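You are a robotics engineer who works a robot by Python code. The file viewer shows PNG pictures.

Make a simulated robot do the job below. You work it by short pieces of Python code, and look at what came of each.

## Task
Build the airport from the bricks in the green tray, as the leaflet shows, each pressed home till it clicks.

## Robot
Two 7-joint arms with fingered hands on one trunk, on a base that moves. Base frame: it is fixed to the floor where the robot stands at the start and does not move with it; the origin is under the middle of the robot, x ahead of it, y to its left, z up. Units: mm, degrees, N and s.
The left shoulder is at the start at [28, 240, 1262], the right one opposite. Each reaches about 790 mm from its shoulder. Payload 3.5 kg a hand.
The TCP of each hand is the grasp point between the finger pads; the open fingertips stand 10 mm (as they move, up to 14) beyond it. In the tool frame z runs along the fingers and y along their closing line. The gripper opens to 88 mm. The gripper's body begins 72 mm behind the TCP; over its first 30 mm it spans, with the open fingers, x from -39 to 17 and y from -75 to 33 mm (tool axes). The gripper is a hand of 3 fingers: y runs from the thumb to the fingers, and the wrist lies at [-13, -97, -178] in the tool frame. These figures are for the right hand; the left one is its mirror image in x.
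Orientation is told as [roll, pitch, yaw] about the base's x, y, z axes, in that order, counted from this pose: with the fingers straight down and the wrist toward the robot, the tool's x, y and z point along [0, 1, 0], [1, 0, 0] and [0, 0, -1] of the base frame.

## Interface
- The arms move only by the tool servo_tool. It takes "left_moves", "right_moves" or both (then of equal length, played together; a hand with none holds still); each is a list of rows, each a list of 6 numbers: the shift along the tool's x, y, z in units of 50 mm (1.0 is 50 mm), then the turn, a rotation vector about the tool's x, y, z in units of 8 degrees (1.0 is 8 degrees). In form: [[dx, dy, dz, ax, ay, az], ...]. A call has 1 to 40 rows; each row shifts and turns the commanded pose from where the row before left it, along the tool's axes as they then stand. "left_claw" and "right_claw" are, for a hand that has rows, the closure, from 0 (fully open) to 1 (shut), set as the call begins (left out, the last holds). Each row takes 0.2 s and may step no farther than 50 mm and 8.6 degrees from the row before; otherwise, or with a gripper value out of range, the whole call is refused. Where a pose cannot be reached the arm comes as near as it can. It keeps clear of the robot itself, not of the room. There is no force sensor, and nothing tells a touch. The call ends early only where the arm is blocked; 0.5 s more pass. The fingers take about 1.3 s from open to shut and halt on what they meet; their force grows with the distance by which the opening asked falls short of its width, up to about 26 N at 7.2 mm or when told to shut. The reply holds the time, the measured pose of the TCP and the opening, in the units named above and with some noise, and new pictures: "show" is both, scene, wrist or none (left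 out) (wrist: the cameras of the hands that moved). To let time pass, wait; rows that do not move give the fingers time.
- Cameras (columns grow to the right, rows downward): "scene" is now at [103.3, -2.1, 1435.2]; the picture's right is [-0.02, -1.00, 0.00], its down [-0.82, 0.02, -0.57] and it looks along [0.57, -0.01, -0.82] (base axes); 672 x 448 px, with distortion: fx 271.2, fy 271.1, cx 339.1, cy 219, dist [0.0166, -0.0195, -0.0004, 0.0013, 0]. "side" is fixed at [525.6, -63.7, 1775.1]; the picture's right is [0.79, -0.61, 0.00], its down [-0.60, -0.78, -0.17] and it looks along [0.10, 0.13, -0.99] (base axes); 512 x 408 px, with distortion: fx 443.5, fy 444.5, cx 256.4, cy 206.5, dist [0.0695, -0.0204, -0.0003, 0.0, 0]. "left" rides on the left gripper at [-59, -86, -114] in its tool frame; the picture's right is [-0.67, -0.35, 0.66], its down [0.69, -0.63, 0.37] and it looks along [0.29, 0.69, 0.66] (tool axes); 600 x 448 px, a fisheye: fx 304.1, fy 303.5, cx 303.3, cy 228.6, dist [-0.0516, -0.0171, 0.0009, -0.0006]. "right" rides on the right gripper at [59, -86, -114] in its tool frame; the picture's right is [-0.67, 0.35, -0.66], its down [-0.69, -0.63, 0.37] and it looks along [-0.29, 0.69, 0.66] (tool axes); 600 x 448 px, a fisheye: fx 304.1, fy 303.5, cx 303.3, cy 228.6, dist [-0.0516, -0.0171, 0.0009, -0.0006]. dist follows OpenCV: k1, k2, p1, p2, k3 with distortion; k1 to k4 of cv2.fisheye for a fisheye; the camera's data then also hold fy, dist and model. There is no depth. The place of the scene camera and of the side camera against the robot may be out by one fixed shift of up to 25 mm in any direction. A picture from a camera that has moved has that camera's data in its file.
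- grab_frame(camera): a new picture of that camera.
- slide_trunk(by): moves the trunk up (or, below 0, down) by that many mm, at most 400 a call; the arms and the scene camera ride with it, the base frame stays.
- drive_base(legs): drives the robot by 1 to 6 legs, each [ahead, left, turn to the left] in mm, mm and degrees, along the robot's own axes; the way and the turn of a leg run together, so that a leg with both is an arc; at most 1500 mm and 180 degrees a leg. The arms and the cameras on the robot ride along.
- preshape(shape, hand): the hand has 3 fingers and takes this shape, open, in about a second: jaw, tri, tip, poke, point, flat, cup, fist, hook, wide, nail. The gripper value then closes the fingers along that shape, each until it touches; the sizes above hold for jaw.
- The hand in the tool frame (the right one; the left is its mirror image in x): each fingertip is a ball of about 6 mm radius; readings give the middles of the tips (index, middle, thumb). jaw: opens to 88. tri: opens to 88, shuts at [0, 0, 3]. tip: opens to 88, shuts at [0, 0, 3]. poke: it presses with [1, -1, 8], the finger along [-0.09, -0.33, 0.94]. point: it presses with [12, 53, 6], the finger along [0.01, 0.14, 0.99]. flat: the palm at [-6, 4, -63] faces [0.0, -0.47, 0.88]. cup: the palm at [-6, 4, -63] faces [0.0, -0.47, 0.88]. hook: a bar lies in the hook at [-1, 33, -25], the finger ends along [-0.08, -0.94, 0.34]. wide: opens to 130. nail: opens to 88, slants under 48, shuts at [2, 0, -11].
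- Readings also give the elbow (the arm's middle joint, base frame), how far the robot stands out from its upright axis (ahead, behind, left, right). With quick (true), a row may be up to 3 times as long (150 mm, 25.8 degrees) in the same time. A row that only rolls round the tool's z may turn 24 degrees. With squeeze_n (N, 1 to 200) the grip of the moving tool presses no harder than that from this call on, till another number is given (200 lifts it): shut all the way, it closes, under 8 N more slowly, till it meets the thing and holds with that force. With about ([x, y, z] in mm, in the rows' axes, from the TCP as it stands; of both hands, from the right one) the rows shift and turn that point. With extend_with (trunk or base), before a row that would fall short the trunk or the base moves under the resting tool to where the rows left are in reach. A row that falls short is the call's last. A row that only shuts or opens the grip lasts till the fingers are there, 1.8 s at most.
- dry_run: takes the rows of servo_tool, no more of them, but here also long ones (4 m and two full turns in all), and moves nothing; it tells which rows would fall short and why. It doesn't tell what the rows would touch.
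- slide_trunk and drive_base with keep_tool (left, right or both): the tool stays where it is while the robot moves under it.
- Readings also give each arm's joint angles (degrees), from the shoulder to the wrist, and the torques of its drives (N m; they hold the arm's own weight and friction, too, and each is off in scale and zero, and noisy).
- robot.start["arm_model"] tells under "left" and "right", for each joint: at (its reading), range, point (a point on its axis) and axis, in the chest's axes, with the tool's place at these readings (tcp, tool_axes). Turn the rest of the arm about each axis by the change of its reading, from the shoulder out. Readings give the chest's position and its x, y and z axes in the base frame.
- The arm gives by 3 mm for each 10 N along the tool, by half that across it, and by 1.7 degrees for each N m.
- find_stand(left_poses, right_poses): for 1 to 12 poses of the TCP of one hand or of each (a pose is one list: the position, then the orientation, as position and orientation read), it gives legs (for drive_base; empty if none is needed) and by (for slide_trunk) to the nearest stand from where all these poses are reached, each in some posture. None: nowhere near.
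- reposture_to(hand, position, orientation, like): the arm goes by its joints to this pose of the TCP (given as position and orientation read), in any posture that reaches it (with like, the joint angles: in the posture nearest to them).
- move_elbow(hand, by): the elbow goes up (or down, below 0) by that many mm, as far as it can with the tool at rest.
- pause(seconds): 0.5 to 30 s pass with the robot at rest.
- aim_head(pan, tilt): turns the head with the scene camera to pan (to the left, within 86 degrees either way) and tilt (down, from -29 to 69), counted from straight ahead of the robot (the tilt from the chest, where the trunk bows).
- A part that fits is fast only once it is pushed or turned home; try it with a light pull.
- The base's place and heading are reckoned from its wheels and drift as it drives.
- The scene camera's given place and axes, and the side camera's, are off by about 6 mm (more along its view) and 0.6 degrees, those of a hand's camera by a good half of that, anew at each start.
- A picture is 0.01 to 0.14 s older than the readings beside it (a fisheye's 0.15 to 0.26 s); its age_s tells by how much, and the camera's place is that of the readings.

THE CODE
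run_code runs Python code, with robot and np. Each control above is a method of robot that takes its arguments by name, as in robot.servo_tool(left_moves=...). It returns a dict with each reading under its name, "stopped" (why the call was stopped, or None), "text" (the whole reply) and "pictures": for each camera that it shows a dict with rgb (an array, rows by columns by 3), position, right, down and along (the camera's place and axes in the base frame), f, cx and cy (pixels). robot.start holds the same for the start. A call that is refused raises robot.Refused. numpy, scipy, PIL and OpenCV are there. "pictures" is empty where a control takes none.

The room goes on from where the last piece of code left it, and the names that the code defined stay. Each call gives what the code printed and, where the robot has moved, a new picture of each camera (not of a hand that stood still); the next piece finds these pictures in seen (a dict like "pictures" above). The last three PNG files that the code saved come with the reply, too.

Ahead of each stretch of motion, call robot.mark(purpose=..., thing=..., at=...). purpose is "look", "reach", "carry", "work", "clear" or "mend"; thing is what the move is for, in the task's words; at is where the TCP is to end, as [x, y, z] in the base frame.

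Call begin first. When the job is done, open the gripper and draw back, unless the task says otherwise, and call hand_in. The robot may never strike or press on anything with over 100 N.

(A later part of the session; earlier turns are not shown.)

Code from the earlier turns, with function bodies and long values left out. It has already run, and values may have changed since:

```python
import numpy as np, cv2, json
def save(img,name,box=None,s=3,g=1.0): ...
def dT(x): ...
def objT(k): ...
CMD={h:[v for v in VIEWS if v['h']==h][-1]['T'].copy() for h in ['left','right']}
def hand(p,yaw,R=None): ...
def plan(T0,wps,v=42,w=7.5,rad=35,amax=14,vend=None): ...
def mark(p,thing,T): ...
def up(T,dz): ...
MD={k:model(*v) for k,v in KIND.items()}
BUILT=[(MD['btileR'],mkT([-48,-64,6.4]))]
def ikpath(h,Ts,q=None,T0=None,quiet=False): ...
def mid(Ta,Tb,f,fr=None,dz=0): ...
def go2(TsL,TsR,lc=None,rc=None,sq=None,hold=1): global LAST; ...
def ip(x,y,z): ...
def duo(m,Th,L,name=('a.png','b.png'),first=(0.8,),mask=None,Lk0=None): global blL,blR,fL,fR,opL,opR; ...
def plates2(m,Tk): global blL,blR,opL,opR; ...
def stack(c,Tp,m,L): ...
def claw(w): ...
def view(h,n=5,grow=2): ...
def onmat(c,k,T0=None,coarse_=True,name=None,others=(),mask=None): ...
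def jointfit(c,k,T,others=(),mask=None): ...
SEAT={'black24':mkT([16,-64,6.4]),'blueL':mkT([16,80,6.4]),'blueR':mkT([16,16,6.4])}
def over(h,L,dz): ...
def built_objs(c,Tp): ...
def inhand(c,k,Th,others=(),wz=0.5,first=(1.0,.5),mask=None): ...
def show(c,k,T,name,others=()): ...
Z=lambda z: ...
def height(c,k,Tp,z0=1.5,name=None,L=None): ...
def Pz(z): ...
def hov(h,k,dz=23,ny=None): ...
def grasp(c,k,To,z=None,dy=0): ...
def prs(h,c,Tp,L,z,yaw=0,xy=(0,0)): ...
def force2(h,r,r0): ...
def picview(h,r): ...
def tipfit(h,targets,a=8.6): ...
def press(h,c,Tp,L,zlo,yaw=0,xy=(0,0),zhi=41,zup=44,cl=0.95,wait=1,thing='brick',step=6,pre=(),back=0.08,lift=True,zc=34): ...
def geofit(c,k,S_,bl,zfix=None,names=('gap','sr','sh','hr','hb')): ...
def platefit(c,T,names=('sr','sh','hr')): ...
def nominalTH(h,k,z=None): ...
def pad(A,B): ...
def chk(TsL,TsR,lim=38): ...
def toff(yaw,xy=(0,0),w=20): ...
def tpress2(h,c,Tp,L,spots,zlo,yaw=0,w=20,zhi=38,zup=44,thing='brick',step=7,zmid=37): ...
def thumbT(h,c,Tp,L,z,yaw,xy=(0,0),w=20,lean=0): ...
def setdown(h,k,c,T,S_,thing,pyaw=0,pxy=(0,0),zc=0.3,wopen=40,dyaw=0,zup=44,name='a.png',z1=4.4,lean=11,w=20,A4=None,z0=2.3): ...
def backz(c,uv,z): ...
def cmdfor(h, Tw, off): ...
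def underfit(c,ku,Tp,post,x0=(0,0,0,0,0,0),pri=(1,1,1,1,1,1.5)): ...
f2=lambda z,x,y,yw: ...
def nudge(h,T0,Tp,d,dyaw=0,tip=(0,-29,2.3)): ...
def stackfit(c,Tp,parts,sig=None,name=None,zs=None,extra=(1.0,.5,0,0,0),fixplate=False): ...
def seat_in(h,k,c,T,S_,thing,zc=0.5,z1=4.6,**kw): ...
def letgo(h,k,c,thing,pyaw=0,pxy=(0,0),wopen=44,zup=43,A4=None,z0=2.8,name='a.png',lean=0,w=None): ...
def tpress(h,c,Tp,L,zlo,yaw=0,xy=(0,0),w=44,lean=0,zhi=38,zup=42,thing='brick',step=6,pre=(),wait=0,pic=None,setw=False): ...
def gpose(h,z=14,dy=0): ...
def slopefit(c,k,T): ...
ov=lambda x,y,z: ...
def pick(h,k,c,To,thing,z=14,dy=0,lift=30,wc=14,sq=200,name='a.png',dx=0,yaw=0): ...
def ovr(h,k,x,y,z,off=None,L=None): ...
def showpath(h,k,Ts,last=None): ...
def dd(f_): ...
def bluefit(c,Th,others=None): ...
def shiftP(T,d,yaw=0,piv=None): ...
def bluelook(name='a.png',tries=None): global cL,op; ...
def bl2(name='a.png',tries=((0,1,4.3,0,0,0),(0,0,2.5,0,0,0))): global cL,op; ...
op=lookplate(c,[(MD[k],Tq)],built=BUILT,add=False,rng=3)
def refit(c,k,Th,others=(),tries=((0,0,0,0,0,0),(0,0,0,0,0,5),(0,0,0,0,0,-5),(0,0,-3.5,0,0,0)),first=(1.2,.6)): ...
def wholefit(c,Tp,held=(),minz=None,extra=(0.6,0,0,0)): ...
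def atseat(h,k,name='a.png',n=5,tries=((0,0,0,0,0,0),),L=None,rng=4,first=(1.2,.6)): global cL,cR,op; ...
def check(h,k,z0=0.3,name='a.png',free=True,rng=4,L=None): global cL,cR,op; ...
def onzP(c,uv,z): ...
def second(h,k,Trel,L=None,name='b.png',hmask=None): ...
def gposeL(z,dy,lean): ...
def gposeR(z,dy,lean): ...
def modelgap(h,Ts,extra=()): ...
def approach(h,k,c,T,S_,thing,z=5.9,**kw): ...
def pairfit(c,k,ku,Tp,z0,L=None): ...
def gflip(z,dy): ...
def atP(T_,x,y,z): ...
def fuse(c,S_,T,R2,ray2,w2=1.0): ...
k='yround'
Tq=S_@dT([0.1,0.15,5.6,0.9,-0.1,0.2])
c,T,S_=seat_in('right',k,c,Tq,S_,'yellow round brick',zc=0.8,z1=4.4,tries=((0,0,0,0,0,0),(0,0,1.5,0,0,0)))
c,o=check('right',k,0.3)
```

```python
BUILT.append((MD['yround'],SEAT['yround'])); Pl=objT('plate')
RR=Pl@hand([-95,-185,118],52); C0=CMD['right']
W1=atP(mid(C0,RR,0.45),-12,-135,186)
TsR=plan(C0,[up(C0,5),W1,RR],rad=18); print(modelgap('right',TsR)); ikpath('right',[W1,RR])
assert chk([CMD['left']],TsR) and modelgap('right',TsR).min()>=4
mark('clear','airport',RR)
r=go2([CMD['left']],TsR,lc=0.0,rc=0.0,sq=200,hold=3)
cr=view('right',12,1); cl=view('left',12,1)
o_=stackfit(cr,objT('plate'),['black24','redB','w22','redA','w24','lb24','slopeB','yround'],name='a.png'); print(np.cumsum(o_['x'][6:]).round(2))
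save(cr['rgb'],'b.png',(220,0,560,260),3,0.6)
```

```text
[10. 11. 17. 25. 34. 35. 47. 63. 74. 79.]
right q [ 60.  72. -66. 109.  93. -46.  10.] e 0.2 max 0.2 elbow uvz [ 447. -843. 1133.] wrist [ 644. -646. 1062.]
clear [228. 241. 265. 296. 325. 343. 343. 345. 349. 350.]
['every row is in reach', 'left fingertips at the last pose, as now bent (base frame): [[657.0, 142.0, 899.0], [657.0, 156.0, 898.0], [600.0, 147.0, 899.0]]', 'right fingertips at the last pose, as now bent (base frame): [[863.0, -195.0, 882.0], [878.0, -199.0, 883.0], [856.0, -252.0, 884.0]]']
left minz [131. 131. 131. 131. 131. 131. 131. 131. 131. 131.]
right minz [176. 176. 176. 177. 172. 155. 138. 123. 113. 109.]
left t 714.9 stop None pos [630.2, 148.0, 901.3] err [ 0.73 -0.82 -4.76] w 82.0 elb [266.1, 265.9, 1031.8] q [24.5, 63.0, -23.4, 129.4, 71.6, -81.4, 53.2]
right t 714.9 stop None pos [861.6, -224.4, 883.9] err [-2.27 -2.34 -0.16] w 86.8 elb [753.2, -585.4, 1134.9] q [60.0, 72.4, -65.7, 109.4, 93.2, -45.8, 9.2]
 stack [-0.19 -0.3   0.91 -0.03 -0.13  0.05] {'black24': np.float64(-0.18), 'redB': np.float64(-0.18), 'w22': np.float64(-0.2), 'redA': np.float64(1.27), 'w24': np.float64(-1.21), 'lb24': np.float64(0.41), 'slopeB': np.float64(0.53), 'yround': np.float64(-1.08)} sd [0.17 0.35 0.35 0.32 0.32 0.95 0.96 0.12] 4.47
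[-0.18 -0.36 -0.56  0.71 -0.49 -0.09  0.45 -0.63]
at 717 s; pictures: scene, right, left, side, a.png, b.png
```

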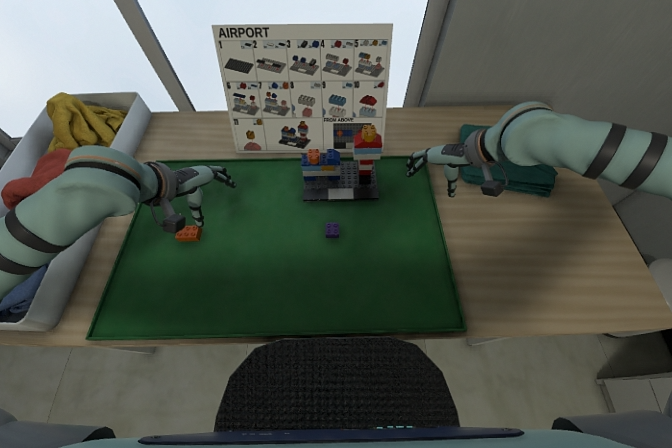

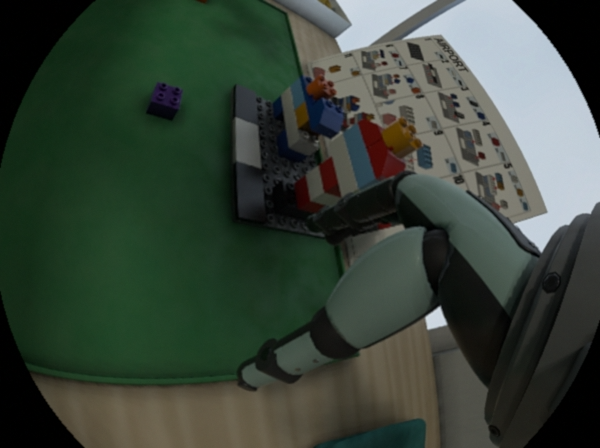

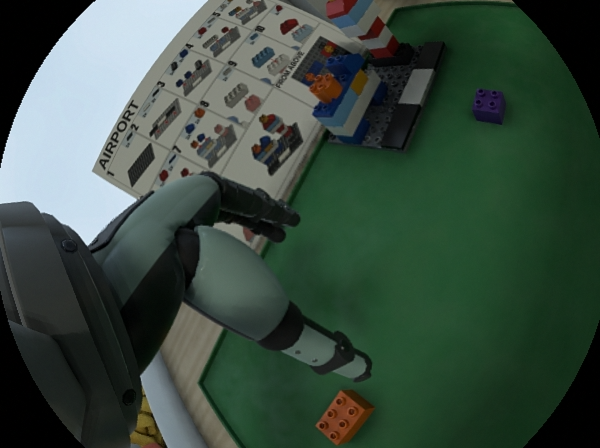

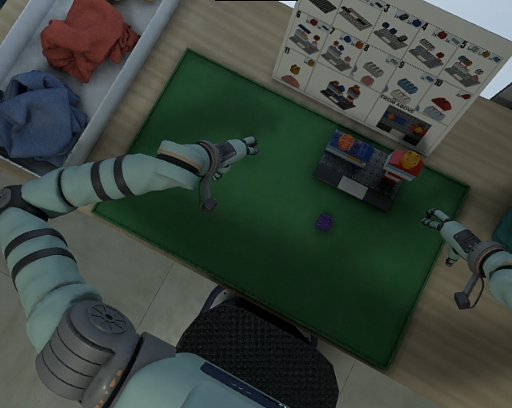

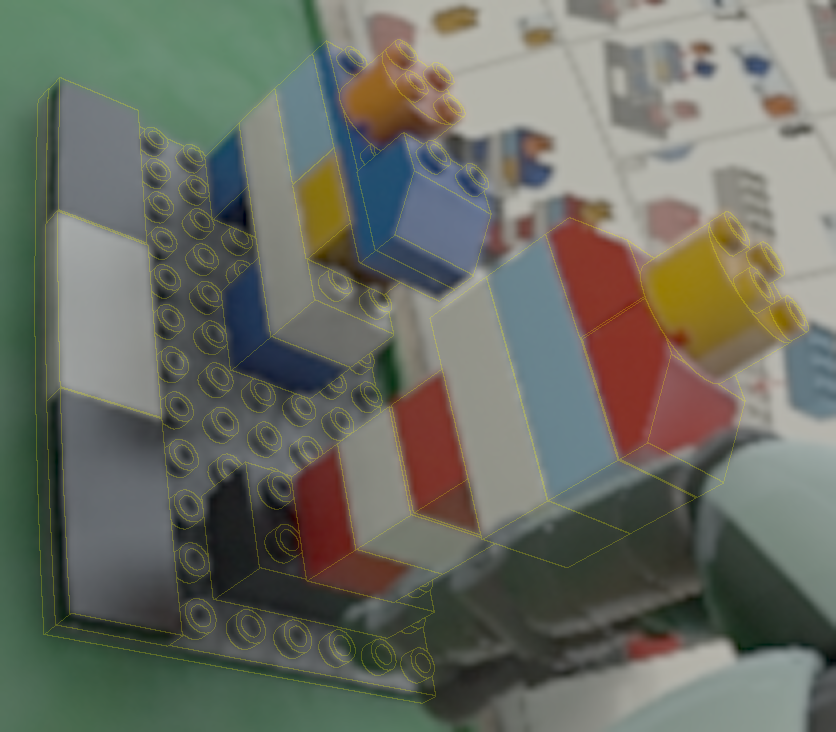

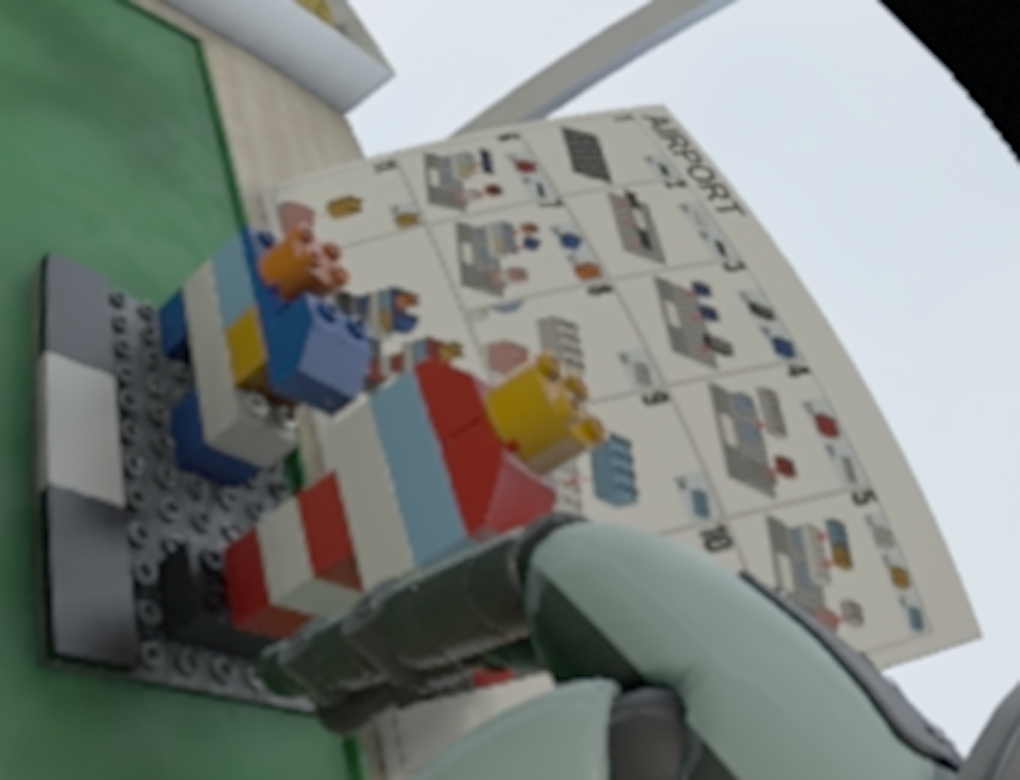

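```python
from PIL import Image
import numpy as np
def _g(cam):
    r = robot.grab_frame(camera=cam)
    p = r["pictures"][cam] if "pictures" in r else r
    return p
ims = {}
for c in ["scene","side","right","left"]:
    try:
        ims[c] = _g(c)
    except Exception as e:
        print(c, e)
a = Image.fromarray(ims["scene"]["rgb"]).resize((1344,896), Image.LANCZOS); a.save("final_scene.png")
b = Image.fromarray(ims["side"]["rgb"]).resize((1280,1020), Image.LANCZOS); b.save("final_side.png")
w = Image.new("RGB",(1800,672))
w.paste(Image.fromarray(ims["left"]["rgb"]).resize((900,672), Image.LANCZOS),(0,0))
w.paste(Image.fromarray(ims["right"]["rgb"]).resize((900,672), Image.LANCZOS),(900,0))
w.save("final_hands.png")
print("ok")
```

```text
ok
at 720 s; pictures: final_scene.png, final_side.png, final_hands.png
```

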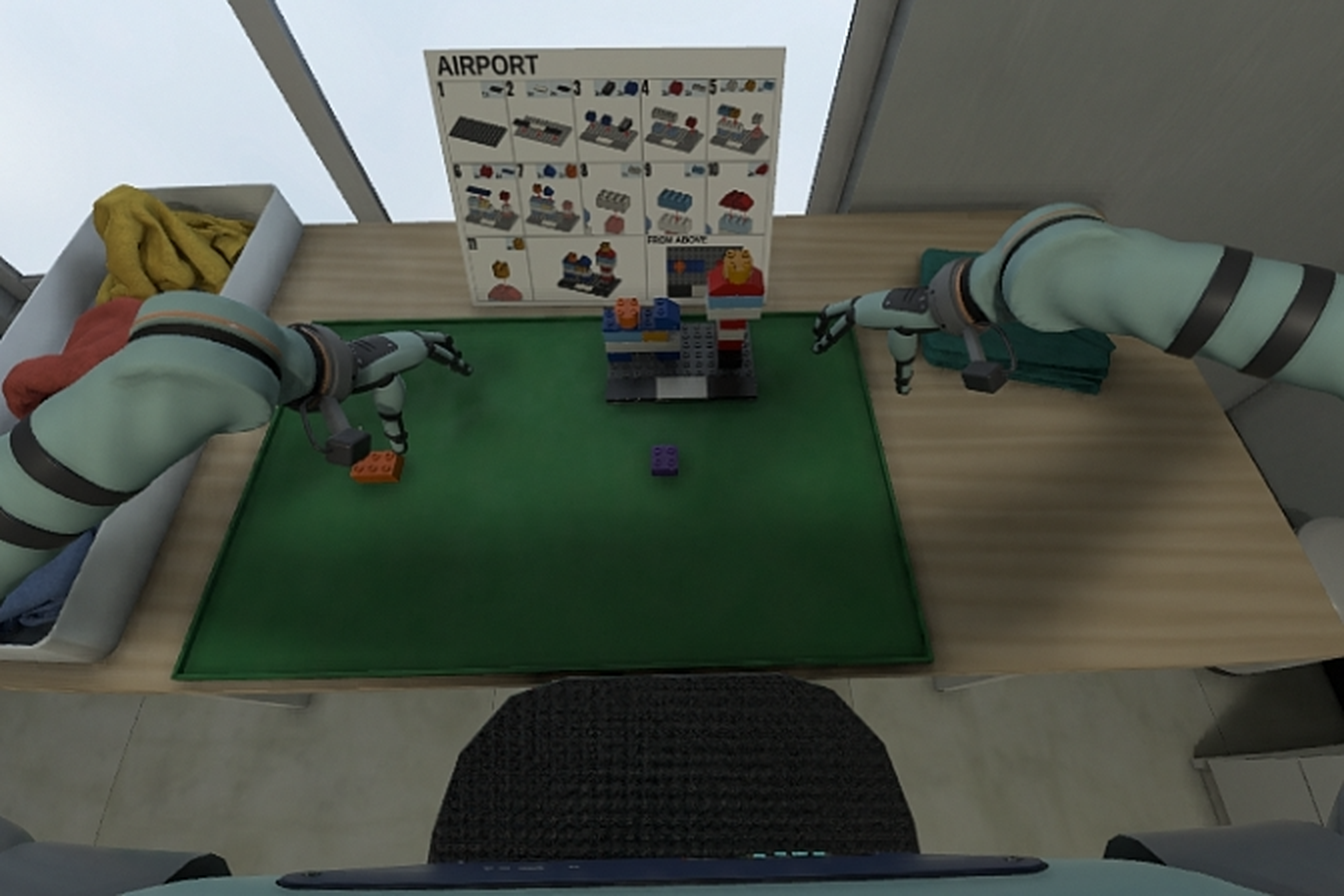

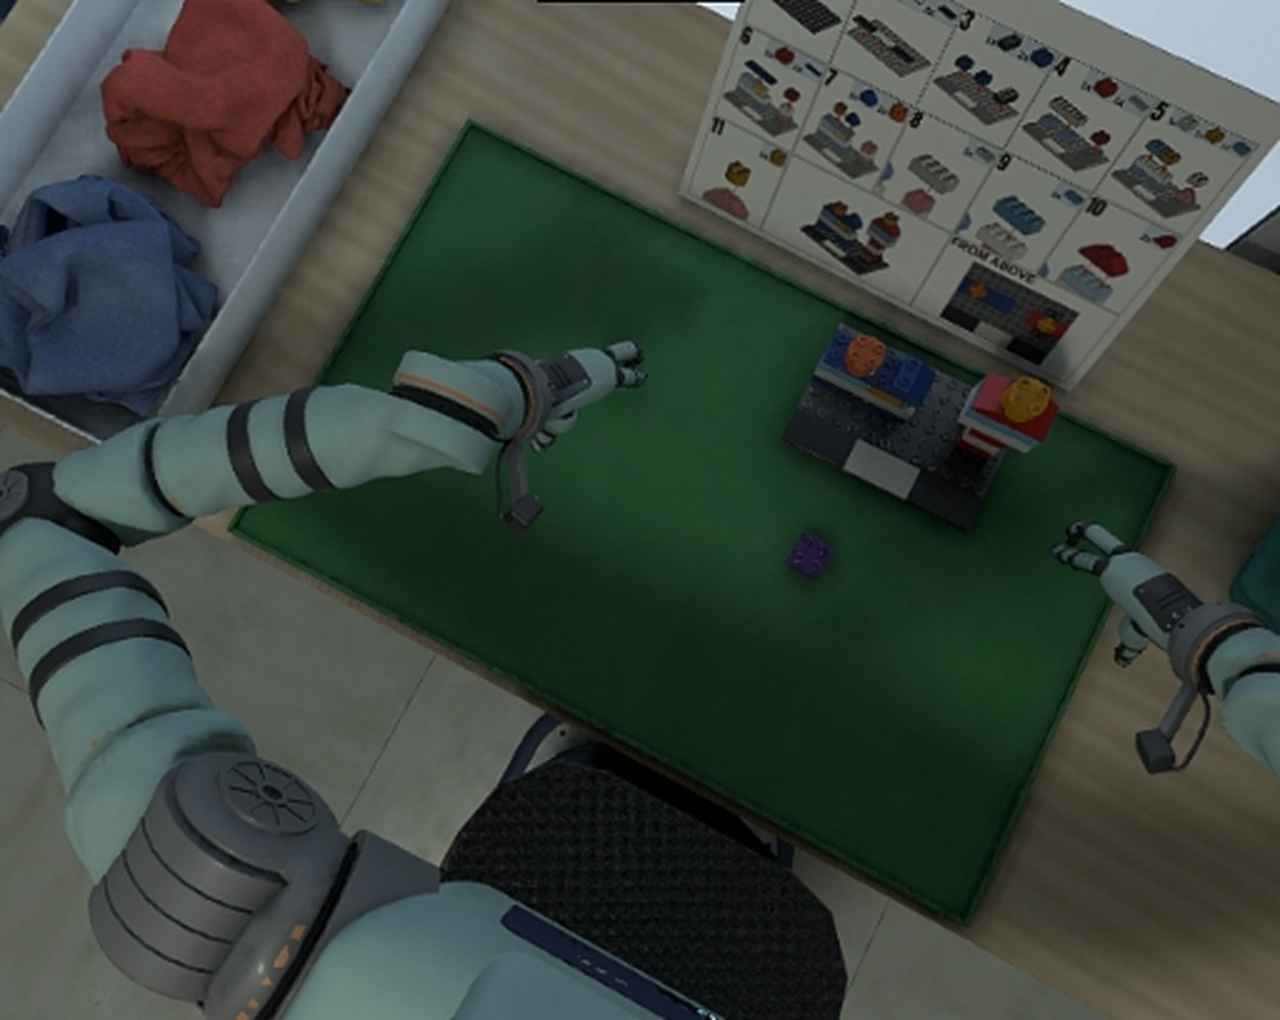

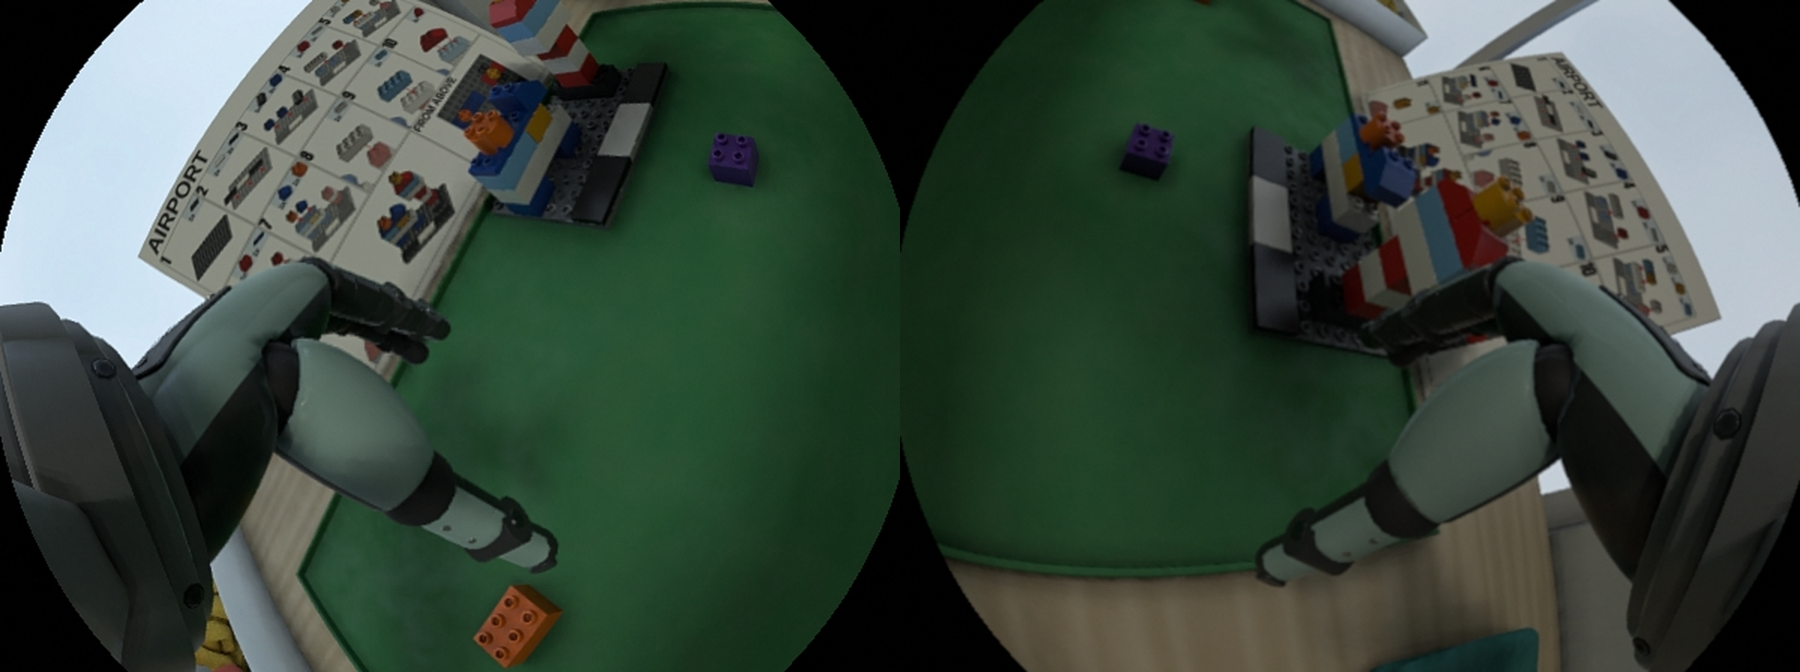

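Request:
hand_in()

```text
Handed in.
```

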